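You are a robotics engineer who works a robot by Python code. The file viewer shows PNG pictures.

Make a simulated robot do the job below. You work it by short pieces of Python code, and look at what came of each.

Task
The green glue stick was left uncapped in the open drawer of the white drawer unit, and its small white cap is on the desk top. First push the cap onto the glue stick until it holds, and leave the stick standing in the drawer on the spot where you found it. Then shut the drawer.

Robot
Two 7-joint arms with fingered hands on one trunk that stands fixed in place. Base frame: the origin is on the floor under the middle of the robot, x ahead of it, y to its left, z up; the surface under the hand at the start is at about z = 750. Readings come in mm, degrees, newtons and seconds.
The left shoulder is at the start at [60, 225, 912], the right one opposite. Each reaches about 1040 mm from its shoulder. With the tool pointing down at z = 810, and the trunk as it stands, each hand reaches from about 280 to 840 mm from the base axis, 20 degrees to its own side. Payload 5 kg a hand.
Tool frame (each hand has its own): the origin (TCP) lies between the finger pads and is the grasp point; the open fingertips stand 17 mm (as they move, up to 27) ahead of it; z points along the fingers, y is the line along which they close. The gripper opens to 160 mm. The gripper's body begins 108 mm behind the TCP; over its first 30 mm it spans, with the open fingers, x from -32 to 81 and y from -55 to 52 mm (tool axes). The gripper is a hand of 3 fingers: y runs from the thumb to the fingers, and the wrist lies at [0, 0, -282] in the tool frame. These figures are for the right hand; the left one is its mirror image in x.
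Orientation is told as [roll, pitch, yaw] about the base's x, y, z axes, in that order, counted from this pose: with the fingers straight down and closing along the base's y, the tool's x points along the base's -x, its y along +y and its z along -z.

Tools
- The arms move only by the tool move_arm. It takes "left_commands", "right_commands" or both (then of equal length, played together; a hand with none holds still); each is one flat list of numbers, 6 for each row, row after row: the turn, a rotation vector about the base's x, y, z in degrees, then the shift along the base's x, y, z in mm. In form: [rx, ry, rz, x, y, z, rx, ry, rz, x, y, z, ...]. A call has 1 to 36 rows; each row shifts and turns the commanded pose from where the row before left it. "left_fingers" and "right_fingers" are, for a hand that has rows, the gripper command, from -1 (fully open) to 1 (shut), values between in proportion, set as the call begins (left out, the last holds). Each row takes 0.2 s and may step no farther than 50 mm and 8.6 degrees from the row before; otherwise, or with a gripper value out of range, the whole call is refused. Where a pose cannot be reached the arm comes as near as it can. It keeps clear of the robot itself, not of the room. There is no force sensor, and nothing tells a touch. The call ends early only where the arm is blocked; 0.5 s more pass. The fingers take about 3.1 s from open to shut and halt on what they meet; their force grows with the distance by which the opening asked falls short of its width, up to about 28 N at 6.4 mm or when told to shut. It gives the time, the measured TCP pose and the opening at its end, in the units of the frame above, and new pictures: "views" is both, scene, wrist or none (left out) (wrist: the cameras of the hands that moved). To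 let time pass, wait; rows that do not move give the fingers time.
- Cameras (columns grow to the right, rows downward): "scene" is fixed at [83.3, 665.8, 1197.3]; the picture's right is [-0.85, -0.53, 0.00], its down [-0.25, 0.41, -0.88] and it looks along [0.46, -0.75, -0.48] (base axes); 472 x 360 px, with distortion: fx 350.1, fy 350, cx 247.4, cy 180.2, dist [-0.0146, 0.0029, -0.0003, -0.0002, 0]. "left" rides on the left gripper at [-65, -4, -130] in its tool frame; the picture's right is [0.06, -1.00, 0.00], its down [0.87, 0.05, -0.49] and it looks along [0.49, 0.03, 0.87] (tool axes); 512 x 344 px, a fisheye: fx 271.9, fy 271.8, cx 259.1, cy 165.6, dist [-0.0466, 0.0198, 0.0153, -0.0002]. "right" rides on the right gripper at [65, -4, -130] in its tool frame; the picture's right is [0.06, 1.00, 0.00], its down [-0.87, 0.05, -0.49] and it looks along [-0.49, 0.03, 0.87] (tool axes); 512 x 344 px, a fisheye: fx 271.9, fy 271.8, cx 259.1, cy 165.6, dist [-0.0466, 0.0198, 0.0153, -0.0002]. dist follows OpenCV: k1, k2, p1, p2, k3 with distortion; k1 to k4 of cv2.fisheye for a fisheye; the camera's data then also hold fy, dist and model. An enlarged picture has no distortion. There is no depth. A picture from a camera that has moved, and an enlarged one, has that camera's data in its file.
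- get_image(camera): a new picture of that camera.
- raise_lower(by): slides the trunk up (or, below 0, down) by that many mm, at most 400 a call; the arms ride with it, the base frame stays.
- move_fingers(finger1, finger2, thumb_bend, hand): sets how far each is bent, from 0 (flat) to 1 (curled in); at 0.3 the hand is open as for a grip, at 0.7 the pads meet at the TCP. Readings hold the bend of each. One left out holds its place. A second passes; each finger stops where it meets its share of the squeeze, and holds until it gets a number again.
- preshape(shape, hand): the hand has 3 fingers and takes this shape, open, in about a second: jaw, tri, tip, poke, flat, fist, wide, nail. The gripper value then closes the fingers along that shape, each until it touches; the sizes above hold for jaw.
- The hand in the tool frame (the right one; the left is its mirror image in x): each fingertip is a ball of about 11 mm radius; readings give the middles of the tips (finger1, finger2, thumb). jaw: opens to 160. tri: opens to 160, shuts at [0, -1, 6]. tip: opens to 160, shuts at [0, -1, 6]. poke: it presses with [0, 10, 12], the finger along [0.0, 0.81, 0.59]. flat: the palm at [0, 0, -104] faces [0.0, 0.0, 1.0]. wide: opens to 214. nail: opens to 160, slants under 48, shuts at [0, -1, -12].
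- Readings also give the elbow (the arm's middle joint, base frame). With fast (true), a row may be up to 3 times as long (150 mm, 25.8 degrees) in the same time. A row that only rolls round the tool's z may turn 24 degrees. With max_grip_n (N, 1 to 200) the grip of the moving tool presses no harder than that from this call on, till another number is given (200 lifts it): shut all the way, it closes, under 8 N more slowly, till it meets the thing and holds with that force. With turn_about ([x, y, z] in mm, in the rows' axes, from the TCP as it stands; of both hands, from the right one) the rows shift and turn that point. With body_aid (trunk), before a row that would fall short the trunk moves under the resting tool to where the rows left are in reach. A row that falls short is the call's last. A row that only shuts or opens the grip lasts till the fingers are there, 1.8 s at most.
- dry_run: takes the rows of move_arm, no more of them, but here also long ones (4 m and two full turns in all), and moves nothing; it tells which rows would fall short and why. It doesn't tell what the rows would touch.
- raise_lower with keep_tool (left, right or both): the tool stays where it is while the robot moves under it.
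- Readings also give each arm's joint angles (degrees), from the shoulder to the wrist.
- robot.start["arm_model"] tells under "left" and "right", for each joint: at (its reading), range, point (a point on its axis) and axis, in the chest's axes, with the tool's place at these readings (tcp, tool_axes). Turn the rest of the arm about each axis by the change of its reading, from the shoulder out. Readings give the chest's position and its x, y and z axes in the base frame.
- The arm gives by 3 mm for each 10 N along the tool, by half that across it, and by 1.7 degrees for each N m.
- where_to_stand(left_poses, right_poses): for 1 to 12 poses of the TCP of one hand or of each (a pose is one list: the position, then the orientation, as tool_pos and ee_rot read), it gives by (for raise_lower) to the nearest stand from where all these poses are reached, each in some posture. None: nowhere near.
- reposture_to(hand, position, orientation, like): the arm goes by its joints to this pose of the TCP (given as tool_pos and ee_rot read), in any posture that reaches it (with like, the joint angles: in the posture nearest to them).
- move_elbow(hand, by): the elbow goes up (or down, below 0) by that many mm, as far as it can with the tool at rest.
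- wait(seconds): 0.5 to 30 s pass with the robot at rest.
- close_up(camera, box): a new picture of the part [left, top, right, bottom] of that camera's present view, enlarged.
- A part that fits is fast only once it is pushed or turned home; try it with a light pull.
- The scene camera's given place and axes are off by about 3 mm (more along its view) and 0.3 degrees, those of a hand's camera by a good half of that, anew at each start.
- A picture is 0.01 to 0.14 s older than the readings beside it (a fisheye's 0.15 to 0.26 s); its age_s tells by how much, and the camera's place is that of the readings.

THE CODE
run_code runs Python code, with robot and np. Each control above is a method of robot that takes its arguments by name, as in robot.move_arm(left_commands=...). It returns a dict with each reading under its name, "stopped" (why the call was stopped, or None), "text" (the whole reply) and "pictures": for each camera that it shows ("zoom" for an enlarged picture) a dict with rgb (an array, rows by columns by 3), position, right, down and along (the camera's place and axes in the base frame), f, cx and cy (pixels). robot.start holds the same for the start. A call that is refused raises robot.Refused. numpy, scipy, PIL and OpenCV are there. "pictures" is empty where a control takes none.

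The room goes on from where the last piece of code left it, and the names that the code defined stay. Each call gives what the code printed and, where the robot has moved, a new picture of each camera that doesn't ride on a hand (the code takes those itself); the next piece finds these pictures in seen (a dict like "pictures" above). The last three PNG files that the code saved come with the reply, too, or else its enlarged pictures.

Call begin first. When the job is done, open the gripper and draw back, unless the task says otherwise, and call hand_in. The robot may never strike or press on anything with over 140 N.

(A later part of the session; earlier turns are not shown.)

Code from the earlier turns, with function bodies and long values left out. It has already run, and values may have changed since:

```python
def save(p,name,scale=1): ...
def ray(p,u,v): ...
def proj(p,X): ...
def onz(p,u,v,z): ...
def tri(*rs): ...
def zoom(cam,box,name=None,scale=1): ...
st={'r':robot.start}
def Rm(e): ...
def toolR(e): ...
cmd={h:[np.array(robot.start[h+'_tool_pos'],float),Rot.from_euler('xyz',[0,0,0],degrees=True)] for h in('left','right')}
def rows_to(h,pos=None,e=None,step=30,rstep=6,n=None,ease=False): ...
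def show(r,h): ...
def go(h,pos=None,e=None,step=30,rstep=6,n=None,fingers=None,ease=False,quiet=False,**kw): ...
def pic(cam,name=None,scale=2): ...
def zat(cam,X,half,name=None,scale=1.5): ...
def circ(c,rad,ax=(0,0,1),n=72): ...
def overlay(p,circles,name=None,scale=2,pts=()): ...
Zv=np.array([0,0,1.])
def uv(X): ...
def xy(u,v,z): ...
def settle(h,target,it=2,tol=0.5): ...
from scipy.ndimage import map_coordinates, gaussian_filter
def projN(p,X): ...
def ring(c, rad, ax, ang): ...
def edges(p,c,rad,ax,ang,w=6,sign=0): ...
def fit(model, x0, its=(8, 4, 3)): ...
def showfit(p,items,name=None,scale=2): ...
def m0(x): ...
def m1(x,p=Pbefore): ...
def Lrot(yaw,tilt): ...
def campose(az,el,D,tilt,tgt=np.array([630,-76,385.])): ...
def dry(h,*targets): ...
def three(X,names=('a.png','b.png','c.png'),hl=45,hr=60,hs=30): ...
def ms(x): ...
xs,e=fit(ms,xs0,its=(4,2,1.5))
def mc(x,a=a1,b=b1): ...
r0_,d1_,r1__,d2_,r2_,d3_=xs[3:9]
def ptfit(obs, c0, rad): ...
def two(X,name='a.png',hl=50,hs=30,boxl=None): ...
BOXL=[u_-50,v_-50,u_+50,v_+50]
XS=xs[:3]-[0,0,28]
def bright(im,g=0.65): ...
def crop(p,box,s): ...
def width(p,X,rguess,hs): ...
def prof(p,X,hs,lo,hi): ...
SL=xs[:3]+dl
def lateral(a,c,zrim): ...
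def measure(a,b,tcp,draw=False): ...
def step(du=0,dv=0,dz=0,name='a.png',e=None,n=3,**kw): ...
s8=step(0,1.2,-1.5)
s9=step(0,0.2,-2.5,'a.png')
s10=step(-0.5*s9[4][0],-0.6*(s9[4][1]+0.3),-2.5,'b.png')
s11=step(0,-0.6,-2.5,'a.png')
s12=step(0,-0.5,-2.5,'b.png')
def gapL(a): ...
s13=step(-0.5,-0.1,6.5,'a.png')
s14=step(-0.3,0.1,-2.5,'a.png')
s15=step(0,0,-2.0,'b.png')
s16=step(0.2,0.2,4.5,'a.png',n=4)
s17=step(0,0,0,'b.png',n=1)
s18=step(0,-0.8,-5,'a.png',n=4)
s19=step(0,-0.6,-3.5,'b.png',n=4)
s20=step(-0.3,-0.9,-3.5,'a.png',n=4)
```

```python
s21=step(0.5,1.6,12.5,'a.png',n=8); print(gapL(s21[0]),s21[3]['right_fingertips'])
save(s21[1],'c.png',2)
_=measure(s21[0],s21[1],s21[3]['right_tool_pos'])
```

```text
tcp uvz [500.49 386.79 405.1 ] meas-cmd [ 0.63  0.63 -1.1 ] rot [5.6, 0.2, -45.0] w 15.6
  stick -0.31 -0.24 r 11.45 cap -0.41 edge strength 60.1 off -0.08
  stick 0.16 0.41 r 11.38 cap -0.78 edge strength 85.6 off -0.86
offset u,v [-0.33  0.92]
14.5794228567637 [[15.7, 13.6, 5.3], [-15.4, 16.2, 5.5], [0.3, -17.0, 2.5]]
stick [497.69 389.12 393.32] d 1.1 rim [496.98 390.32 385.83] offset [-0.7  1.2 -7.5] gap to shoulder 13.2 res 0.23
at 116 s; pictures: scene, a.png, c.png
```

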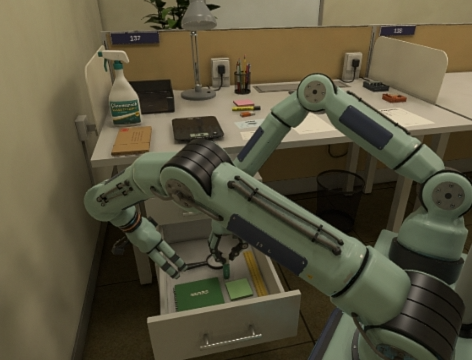

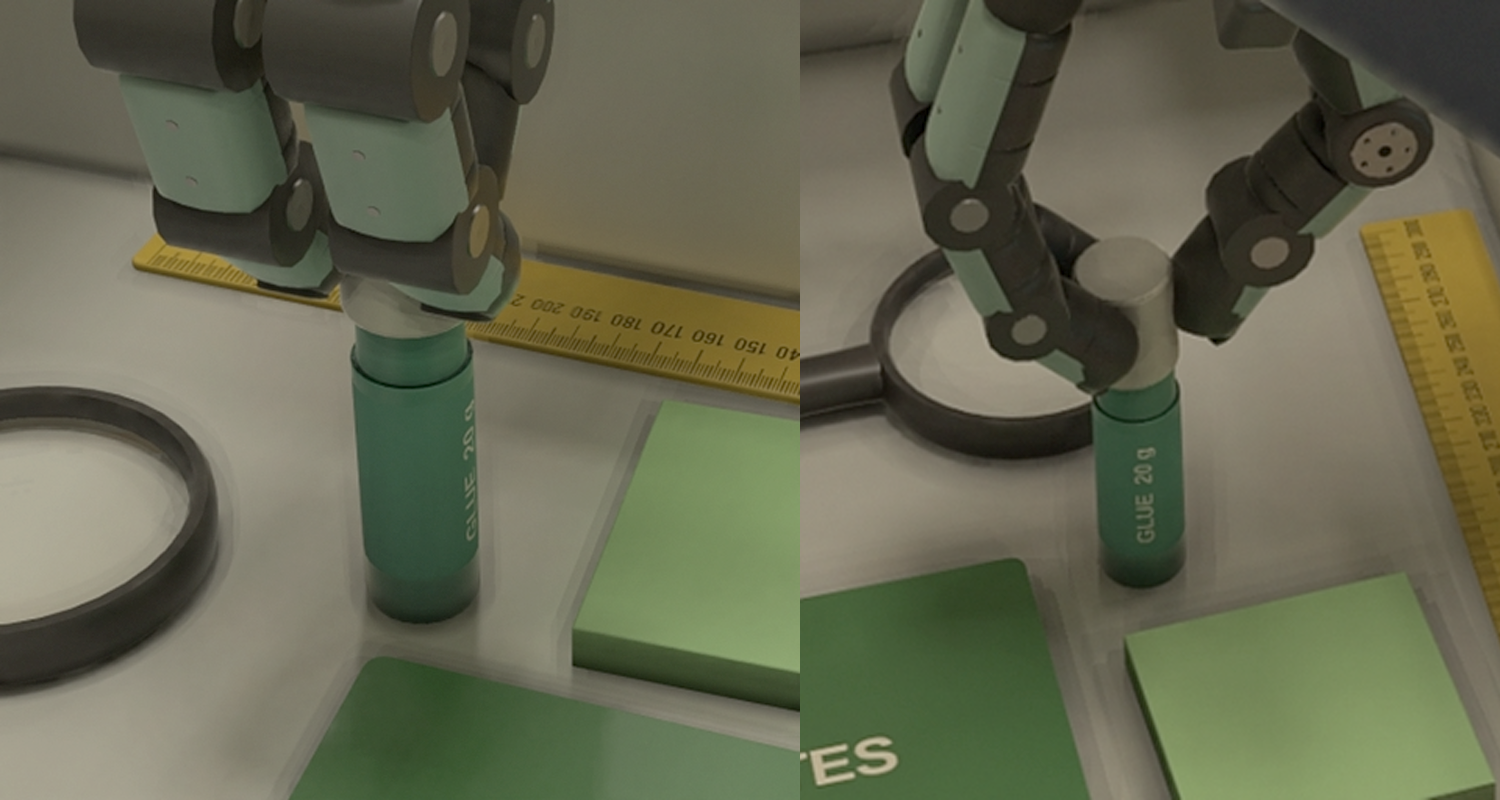

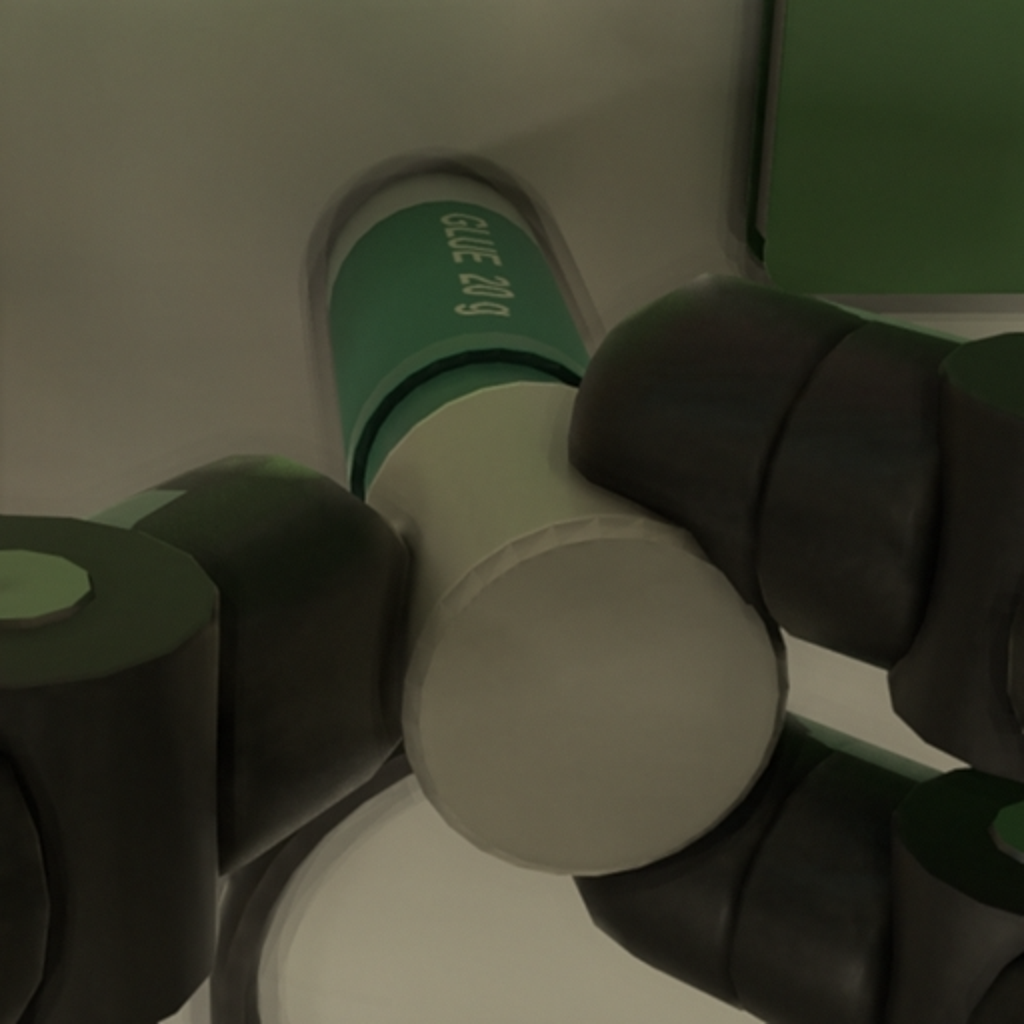

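```python
def gapL(a):
    d=a['position']-SL; d[2]=0; d/=np.linalg.norm(d); s=np.cross(d,Zv)
    g=gaussian_filter(a['rgb'].astype(float),(0.7,0.7,0))
    def pr(rad,hs,ch):
        o=0
        for t in (-2,-1,0,1,2):
            q=projN(a,SL+d*np.sqrt(rad**2-t*t)+s*t+np.outer(hs,Zv)); o=o+map_coordinates(g[...,ch],[q[:,1],q[:,0]],order=3)
        return np.gradient(o)
    hs=np.arange(-26,0,0.02); h=hs[np.argmax(pr(12.4,hs,0))]
    h2=np.arange(-25,-16,0.02); hsd=h2[np.argmin(pr(11.2,h2,1))]
    return round(h-hsd,1)
print([gapL(s[0]) for s in (s8,s9,s10,s11,s12,s13,s14,s15,s16,s17,s18,s19,s20,s21)])
s22=step(0.7,-1.2,-0.7,'a.png'); print(gapL(s22[0]))
_=measure(s22[0],s22[1],s22[3]['right_tool_pos'])
```

```text
[np.float64(14.6), np.float64(12.9), np.float64(11.2), np.float64(10.8), np.float64(10.2), np.float64(12.8), np.float64(11.2), np.float64(10.8), np.float64(12.2), np.float64(12.0), np.float64(10.3), np.float64(10.0), np.float64(9.2), np.float64(12.1)]
tcp uvz [499.85 385.59 404.6 ] meas-cmd [-0.71  0.63 -0.9 ] rot [5.6, 0.2, -45.0] w 15.6
  stick -1.22 -1.11 r 11.42 cap -1.76 edge strength 55.6 off -0.51
  stick 0.17 0.4 r 11.37 cap 0.17 edge strength 81.9 off 0.07
offset u,v [ 0.63 -0.17]
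12.8
stick [497.84 388.7  391.46] d -0.11 rim [498.02 388.82 383.76] offset [ 0.18  0.13 -7.7 ] gap to shoulder 13.0 res 0.22
at 117 s; pictures: scene, a.png
```

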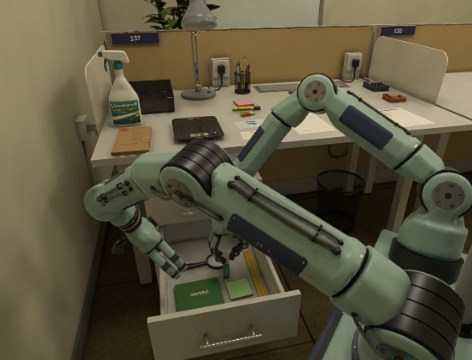

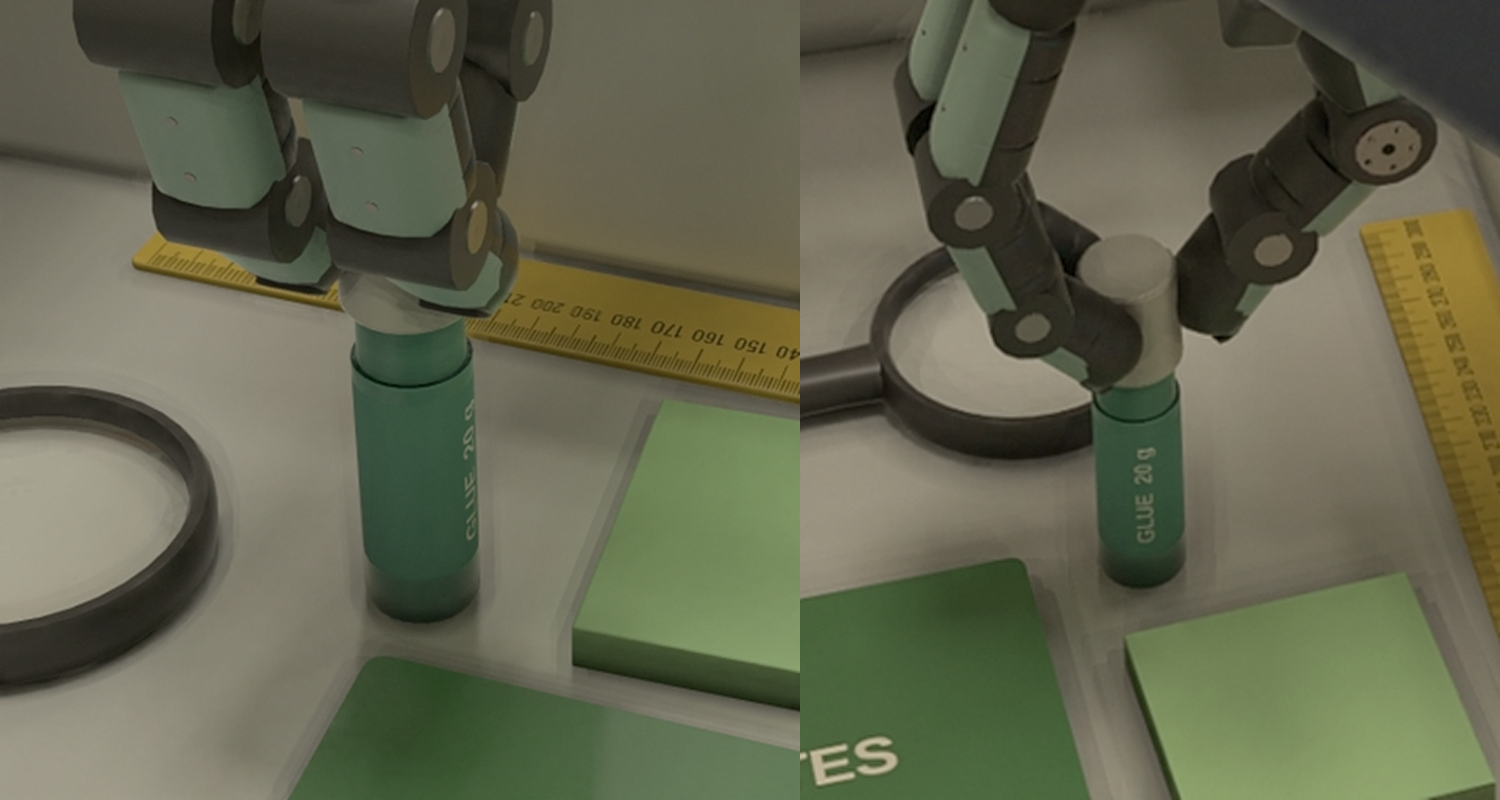

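```python
def look(name='a.png'):
    r=robot.wait(seconds=0.5); st['r']=r; p=np.array(r['right_tool_pos'])
    print('tcp uvz',uv(p),'meas-cmd',uv(p-cmd['right'][0]),'rot',r['right_ee_rot'],'w',r['right_grip_width'],'chest',r['chest position'])
    a,c=two(XS,name,boxl=BOXL); b=zat('right',xs[:3]-[0,0,10],60)
    g=gapL(a); print('gap',g)
    o=lateral(a,c,391.2-d2_+g-0.5)
    return a,b,c,r,o
def trunk(dz,name='a.png'):
    r=robot.raise_lower(by=dz)
    if r['stopped']: print(r['text'])
    for h in cmd: cmd[h][0]=cmd[h][0]+[0,0,dz]
    return look(name)
s23=trunk(-2.5,'a.png')
s24=trunk(-2.0,'b.png')
```

```text
tcp uvz [500.84 385.59 401.5 ] meas-cmd [ 0.28  0.63 -1.5 ] rot [5.6, 0.2, -45.0] w 15.6 chest [0.1, -0.7, 760.8]
gap 10.1
  stick -0.83 -0.81 r 11.33 cap -1.38 edge strength 66.8 off -0.54
  stick 0.17 0.4 r 11.37 cap 0.13 edge strength 87.9 off 0.03
offset u,v [ 0.65 -0.12]
tcp uvz [500.63 386.22 399.8 ] meas-cmd [ 0.07  1.26 -1.2 ] rot [5.6, 0.2, -45.0] w 15.6 chest [0.0, 0.1, 758.6]
gap 8.4
  stick -0.7 -0.7 r 11.36 cap -1.33 edge strength 55.2 off -0.63
  stick 0.16 0.4 r 11.38 cap 0.04 edge strength 87.7 off -0.06
offset u,v [ 0.71 -0.05]
at 120 s; pictures: scene, a.png, b.png
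```

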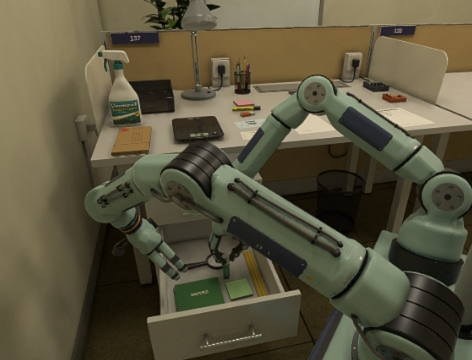

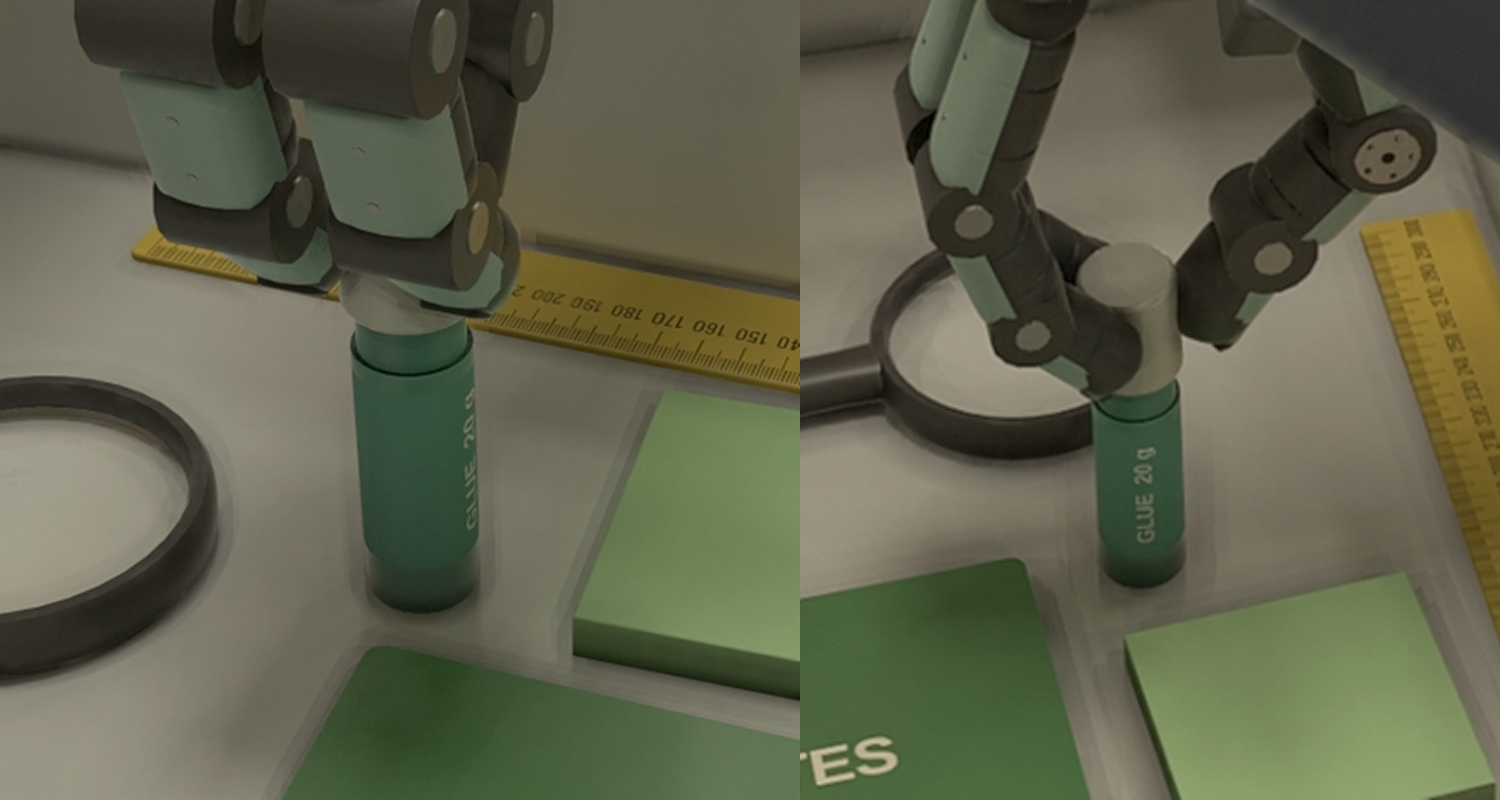

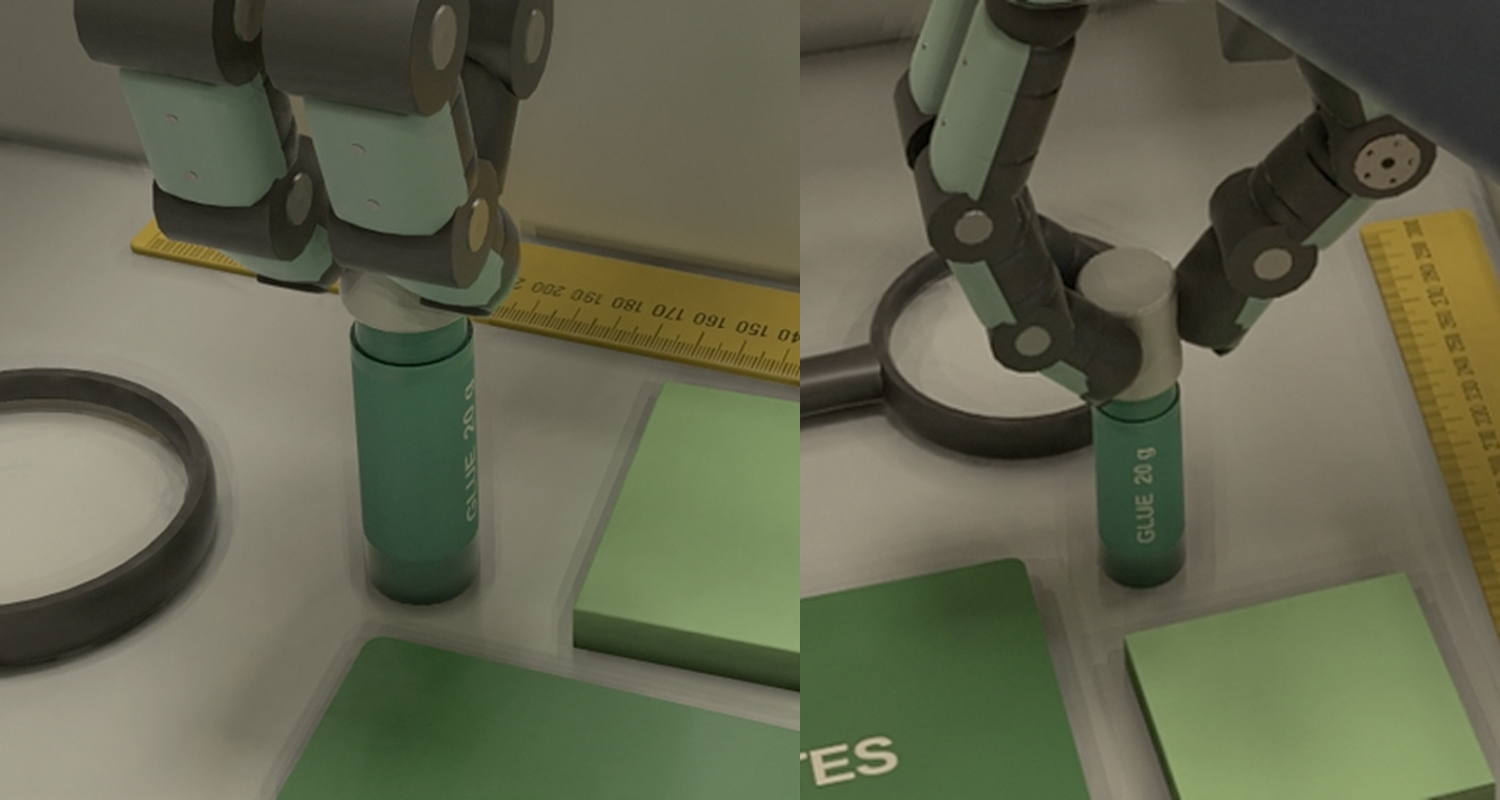

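```python
s25=trunk(-2.5,'a.png')
s26=trunk(-2.0,'b.png')
```

```text
tcp uvz [500.7  385.87 397.7 ] meas-cmd [ 0.14  0.91 -0.8 ] rot [5.6, 0.2, -45.0] w 15.6 chest [0.0, 0.1, 758.6]
gap 5.3
  stick -2.33 -2.23 r 11.47 cap -2.37 edge strength 83.2 off -0.02
  stick -0.01 0.33 r 11.45 cap -0.13 edge strength 82.7 off -0.06
offset u,v [-0.01  0.06]
tcp uvz [500.28 387.   396.6 ] meas-cmd [-0.28  2.04  0.1 ] rot [5.6, 0.2, -45.0] w 15.6 chest [0.2, 0.4, 753.8]
gap 3.9
  stick -1.98 -1.92 r 11.32 cap -2.15 edge strength 88.9 off -0.16
  stick -1.17 0.35 r 12.65 cap -1.38 edge strength 75.9 off 0.05
offset u,v [ 0.21 -0.08]
at 122 s; pictures: scene, a.png, b.png
```

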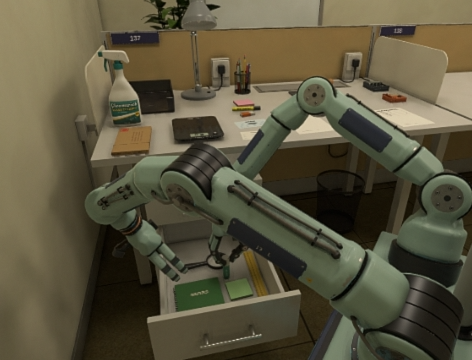

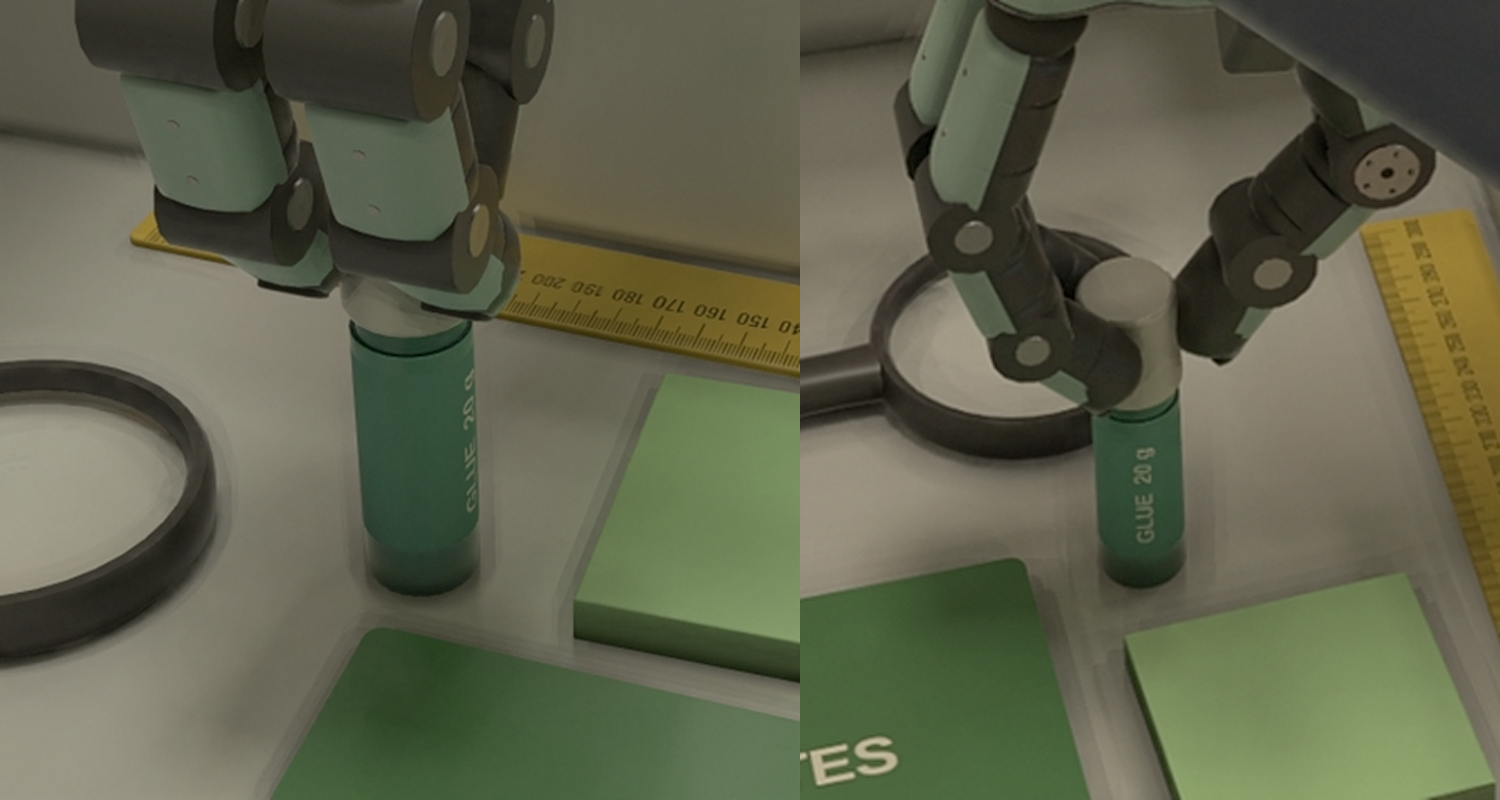

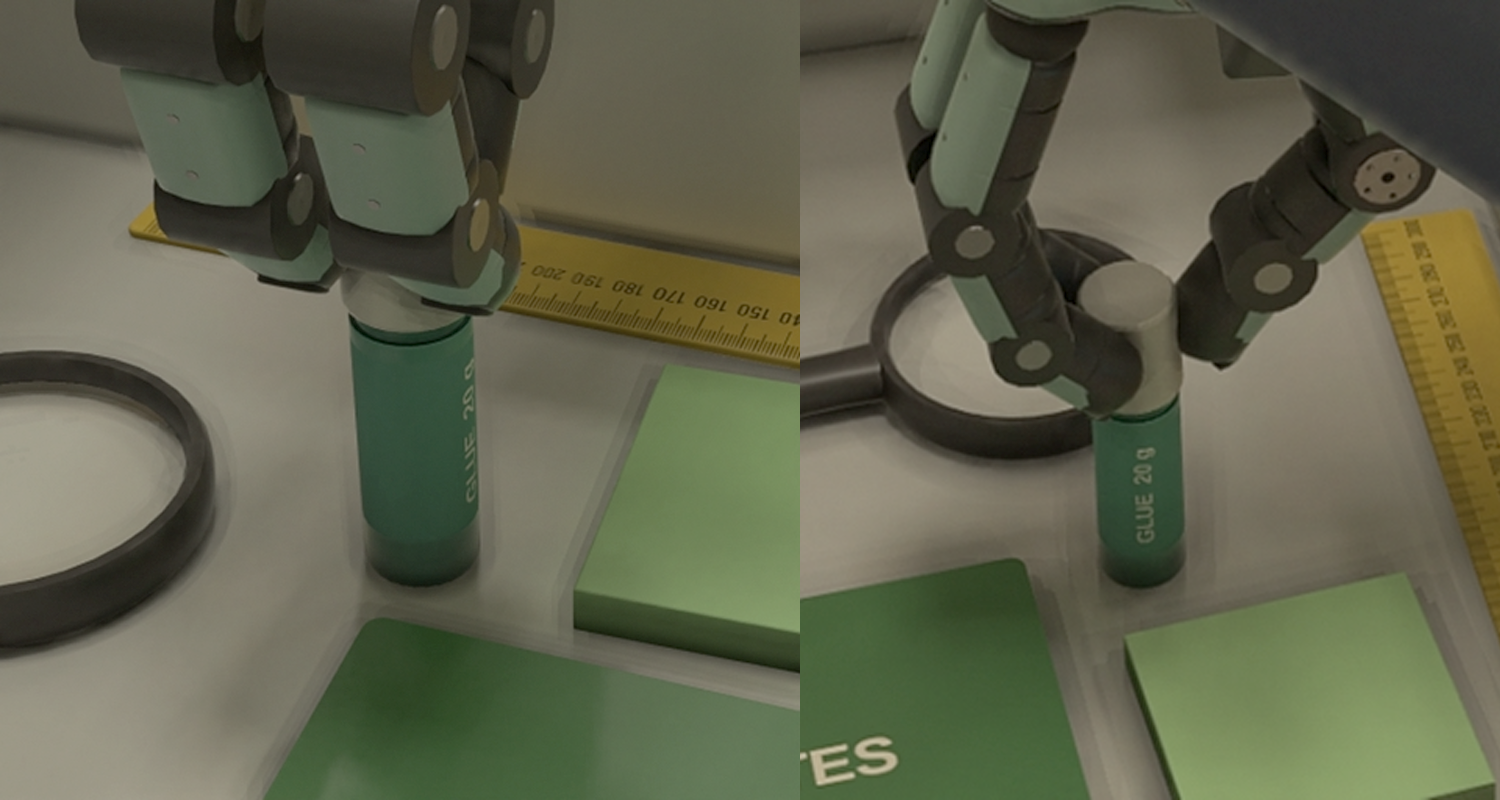

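```python
s27=trunk(-3,'a.png')
s28=trunk(-3,'b.png')
save(s28[1],'c.png',2)
```

```text
tcp uvz [501.06 385.66 393.  ] meas-cmd [ 0.5  0.7 -0.5] rot [5.6, 0.2, -45.0] w 15.6 chest [0.2, -0.7, 747.7]
gap -3.0
  stick -0.49 -2.31 r 13.37 cap 0.64 edge strength 41.0 off 1.03
  stick -0.4 0.33 r 11.82 cap -1.25 edge strength 54.7 off -0.81
offset u,v [-1.61  1.06]
tcp uvz [501.2 386.5 391.9] meas-cmd [0.64 1.54 1.4 ] rot [5.7, 0.3, -45.0] w 15.4 chest [0.1, -0.7, 747.8]
gap 16.2
  stick 0.91 -0.39 r 13.01 cap 0.79 edge strength 97.2 off -0.6
  stick -0.97 0.05 r 11.95 cap -2.16 edge strength 57.7 off -0.81
offset u,v [0.31 0.77]
at 125 s; pictures: scene, a.png, b.png, c.png
```

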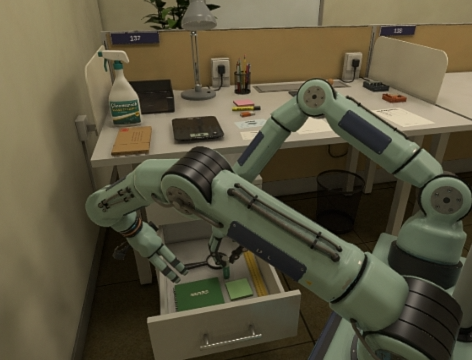

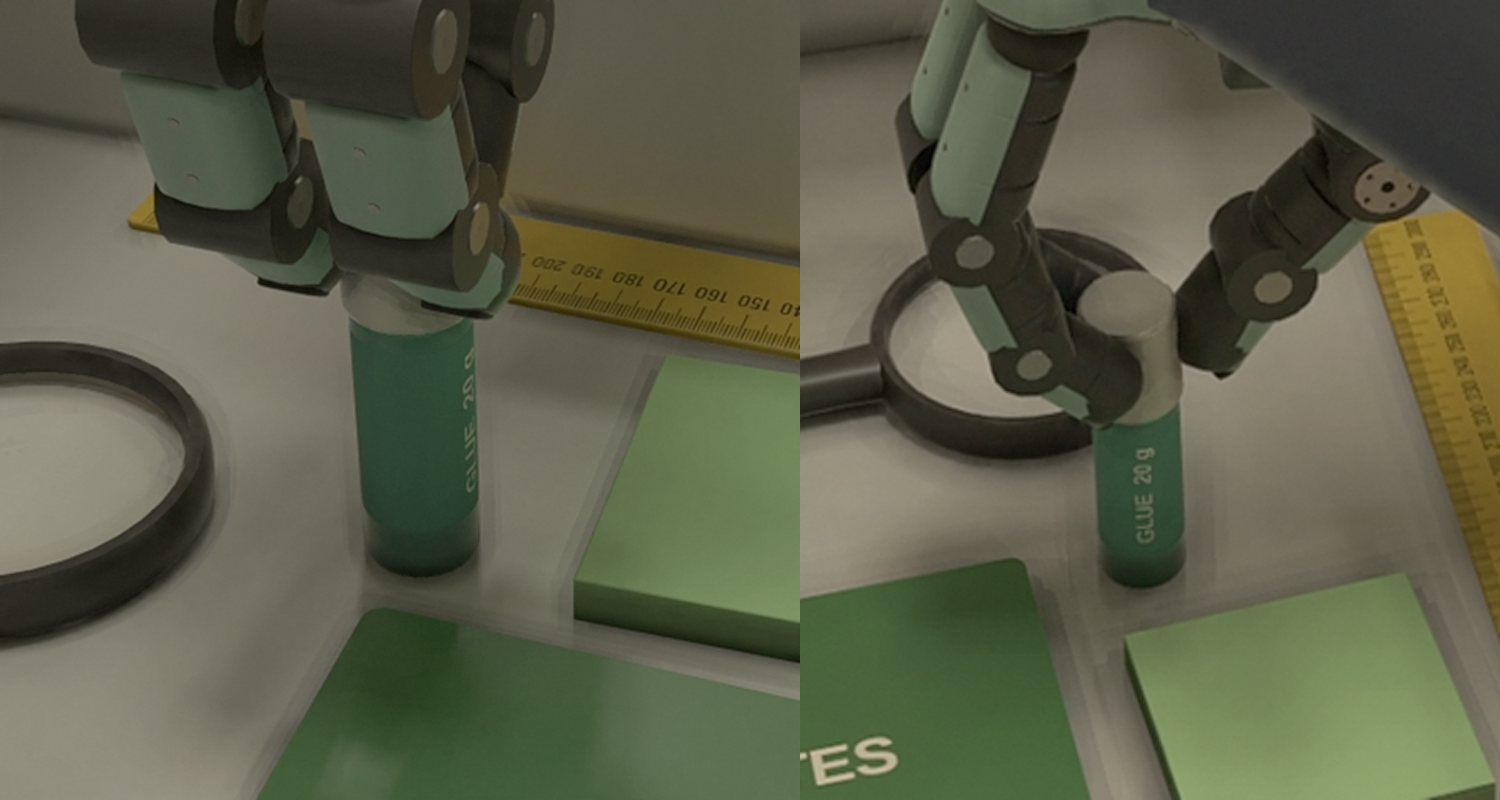

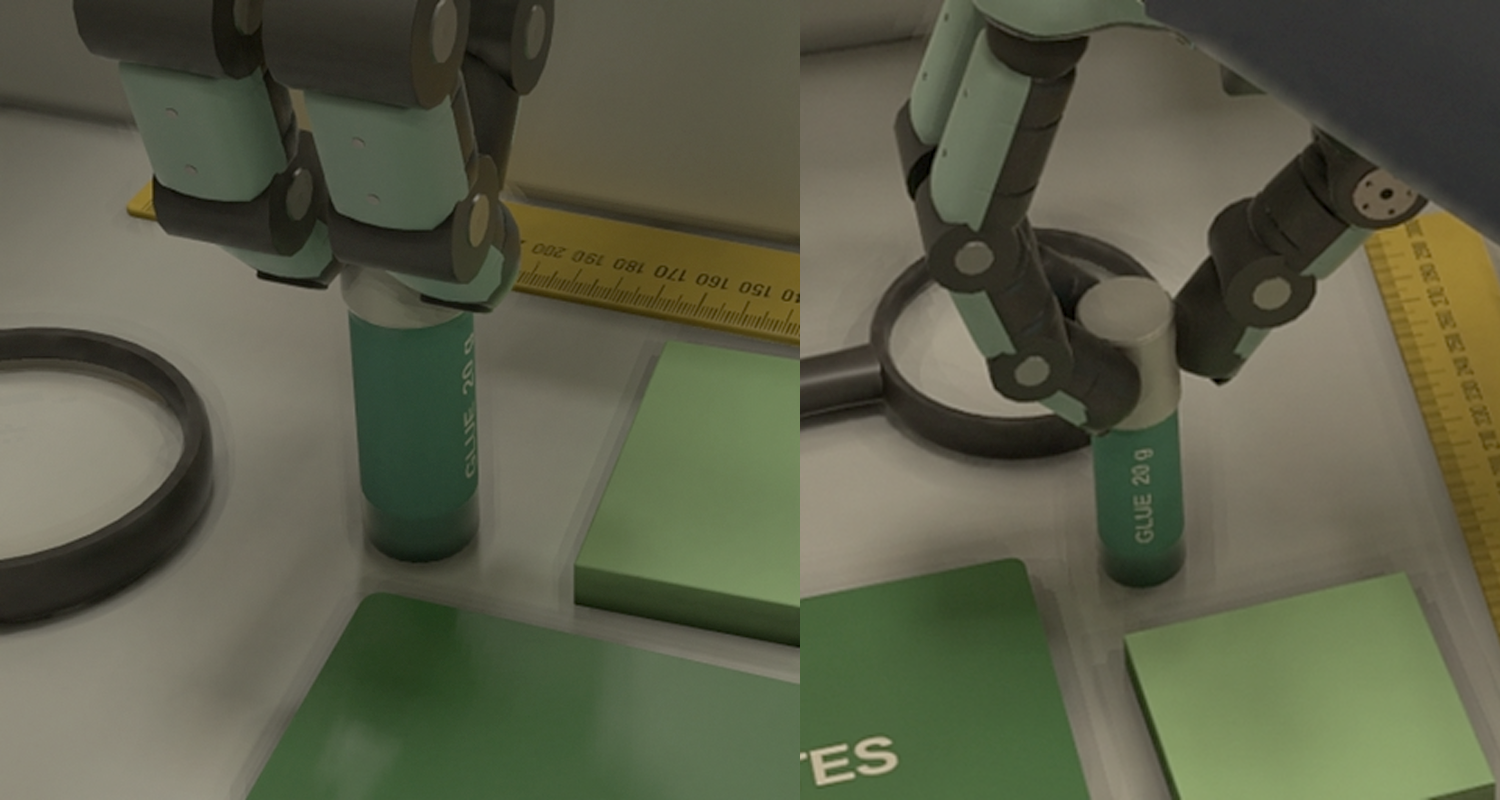

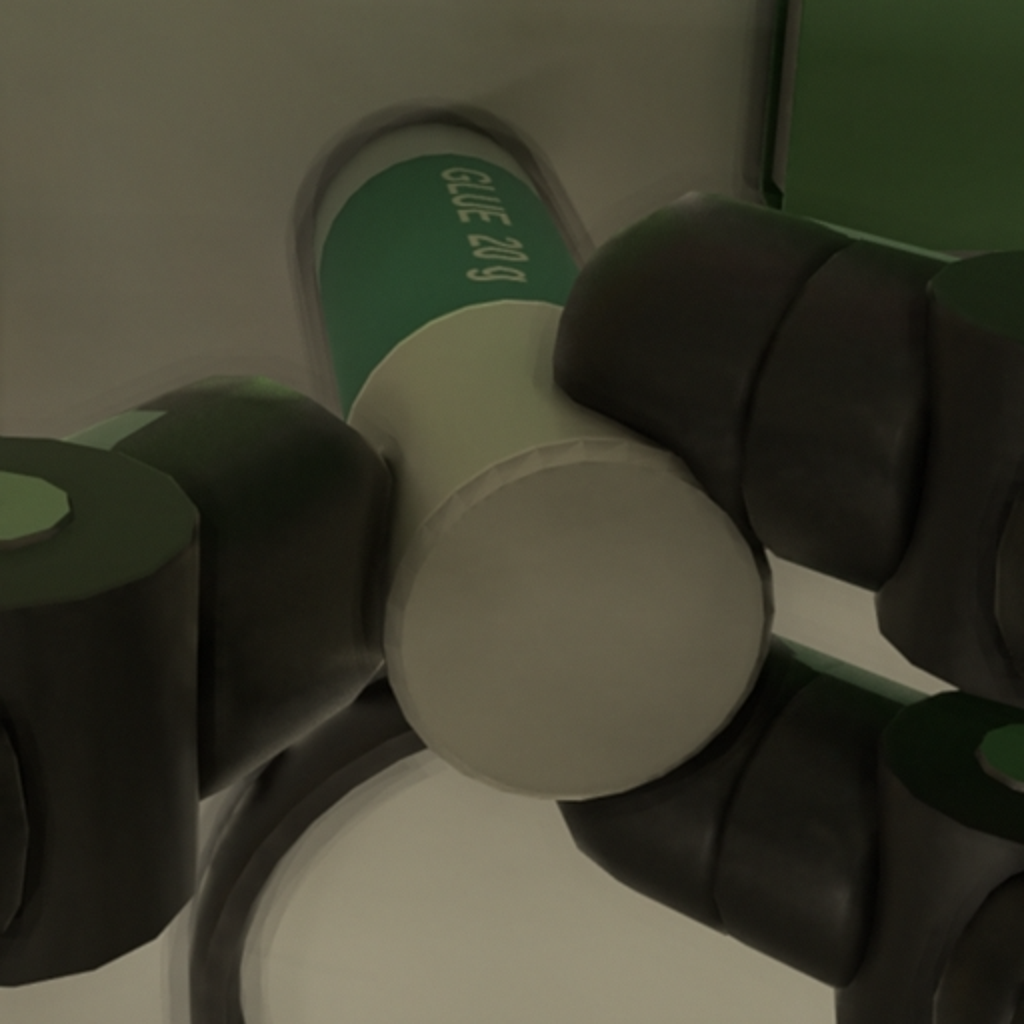

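```python
def look(name='a.png'):
    r=robot.wait(seconds=0.5); st['r']=r; p=np.array(r['right_tool_pos'])
    print('tcp uvz',uv(p),'meas-cmd',uv(p-cmd['right'][0]),'rot',r['right_ee_rot'],'w',r['right_grip_width'])
    a,c=two(XS,name,boxl=BOXL)
    return a,c,r
r=go('right',cmd['right'][0]+xy(-0.2,-1.0,-3),n=4,quiet=True); s29=look('a.png')
r=go('right',cmd['right'][0]+xy(-0.2,-0.9,-3),n=4,quiet=True); s30=look('b.png')
```

```text
tcp uvz [501.34 386.5  391.5 ] meas-cmd [0.98 2.54 4.  ] rot [6.0, 0.4, -44.9] w 15.5
tcp uvz [502.05 384.81 389.5 ] meas-cmd [1.89 1.75 5.  ] rot [6.2, 0.1, -45.0] w 15.5
at 128 s; pictures: scene, a.png, b.png
```

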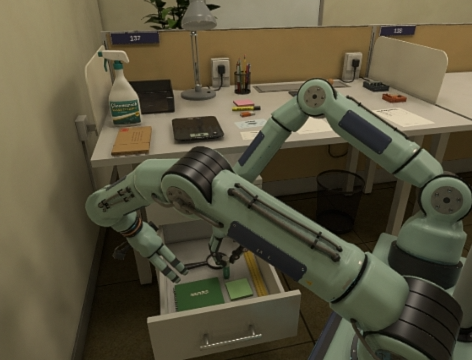

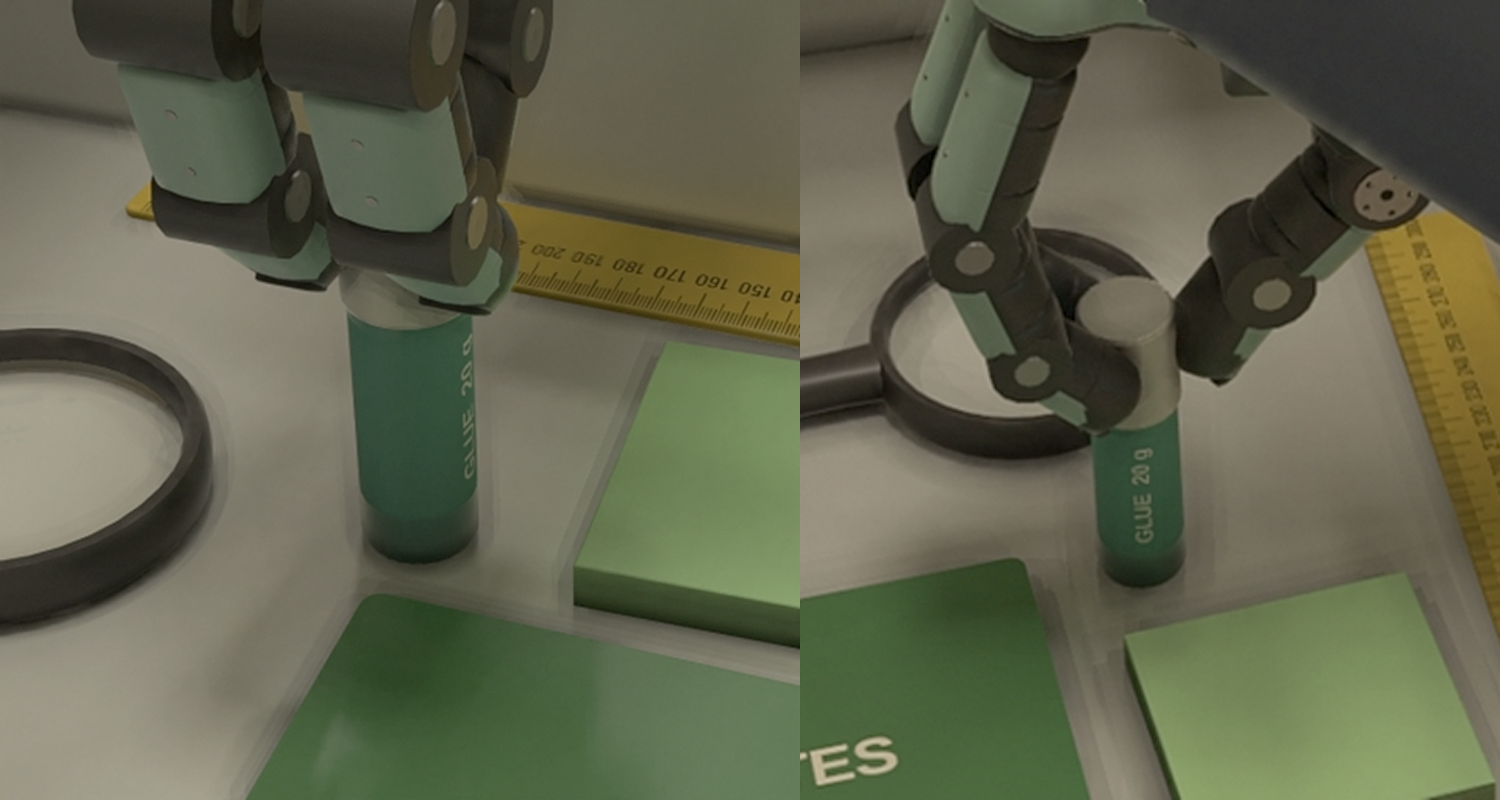

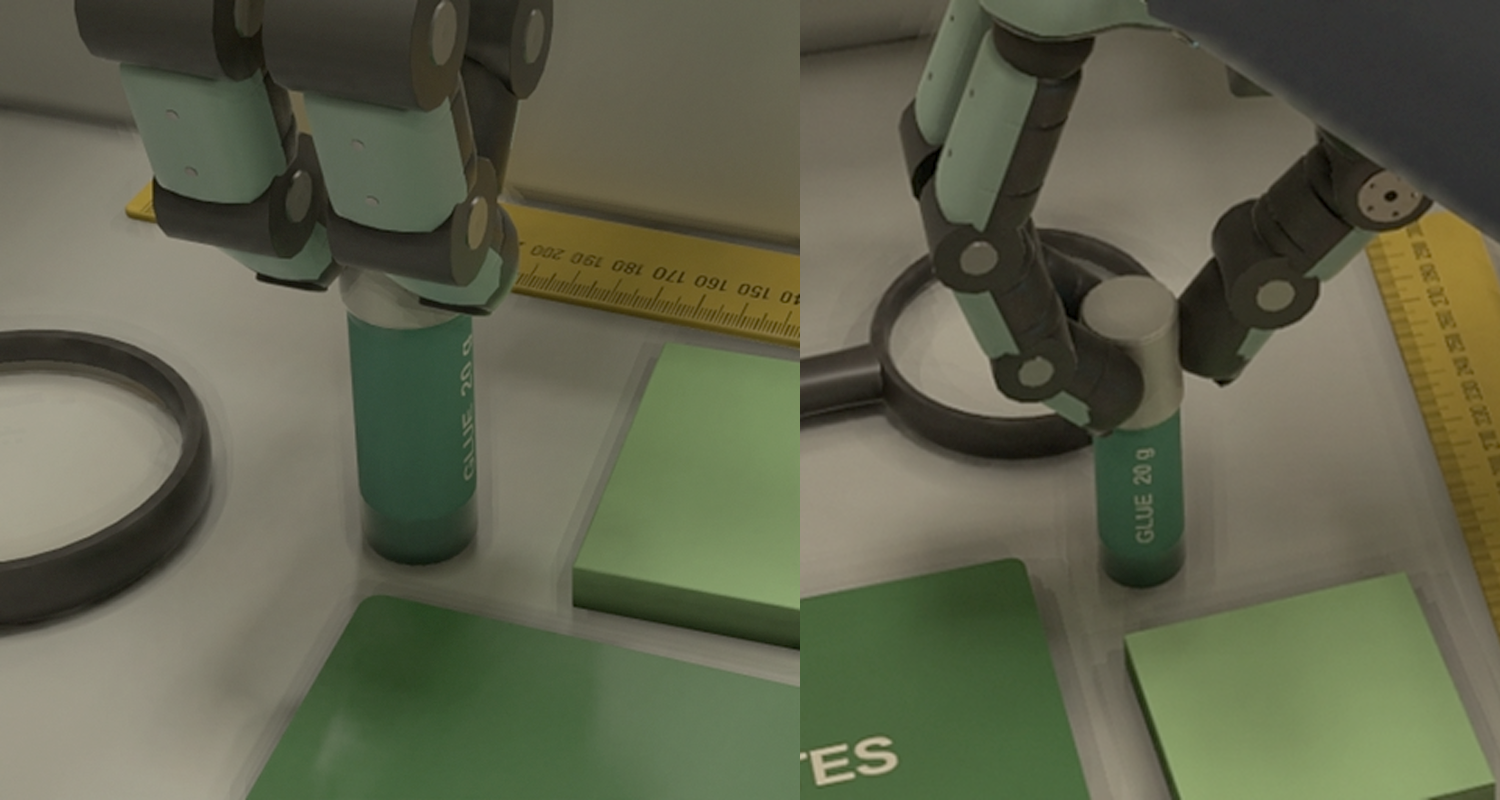

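```python
r=go('right',cmd['right'][0]+xy(0.4,1.9,8.0),n=6,quiet=True); s31=look('a.png')
Pseat=cmd['right'][0].copy()
r=go('right',cmd['right'][0]+xy(0,0,9.0),n=6,quiet=True); robot.wait(seconds=1.5); s32=look('b.png')
```

```text
tcp uvz [500.84 385.16 391.5 ] meas-cmd [ 0.28  0.2  -1.  ] rot [5.7, 0.1, -45.0] w 15.1
tcp uvz [500.99 385.59 400.8 ] meas-cmd [ 0.43  0.63 -0.7 ] rot [5.7, 0.1, -45.0] w 15.1
at 133 s; pictures: scene, a.png, b.png
```

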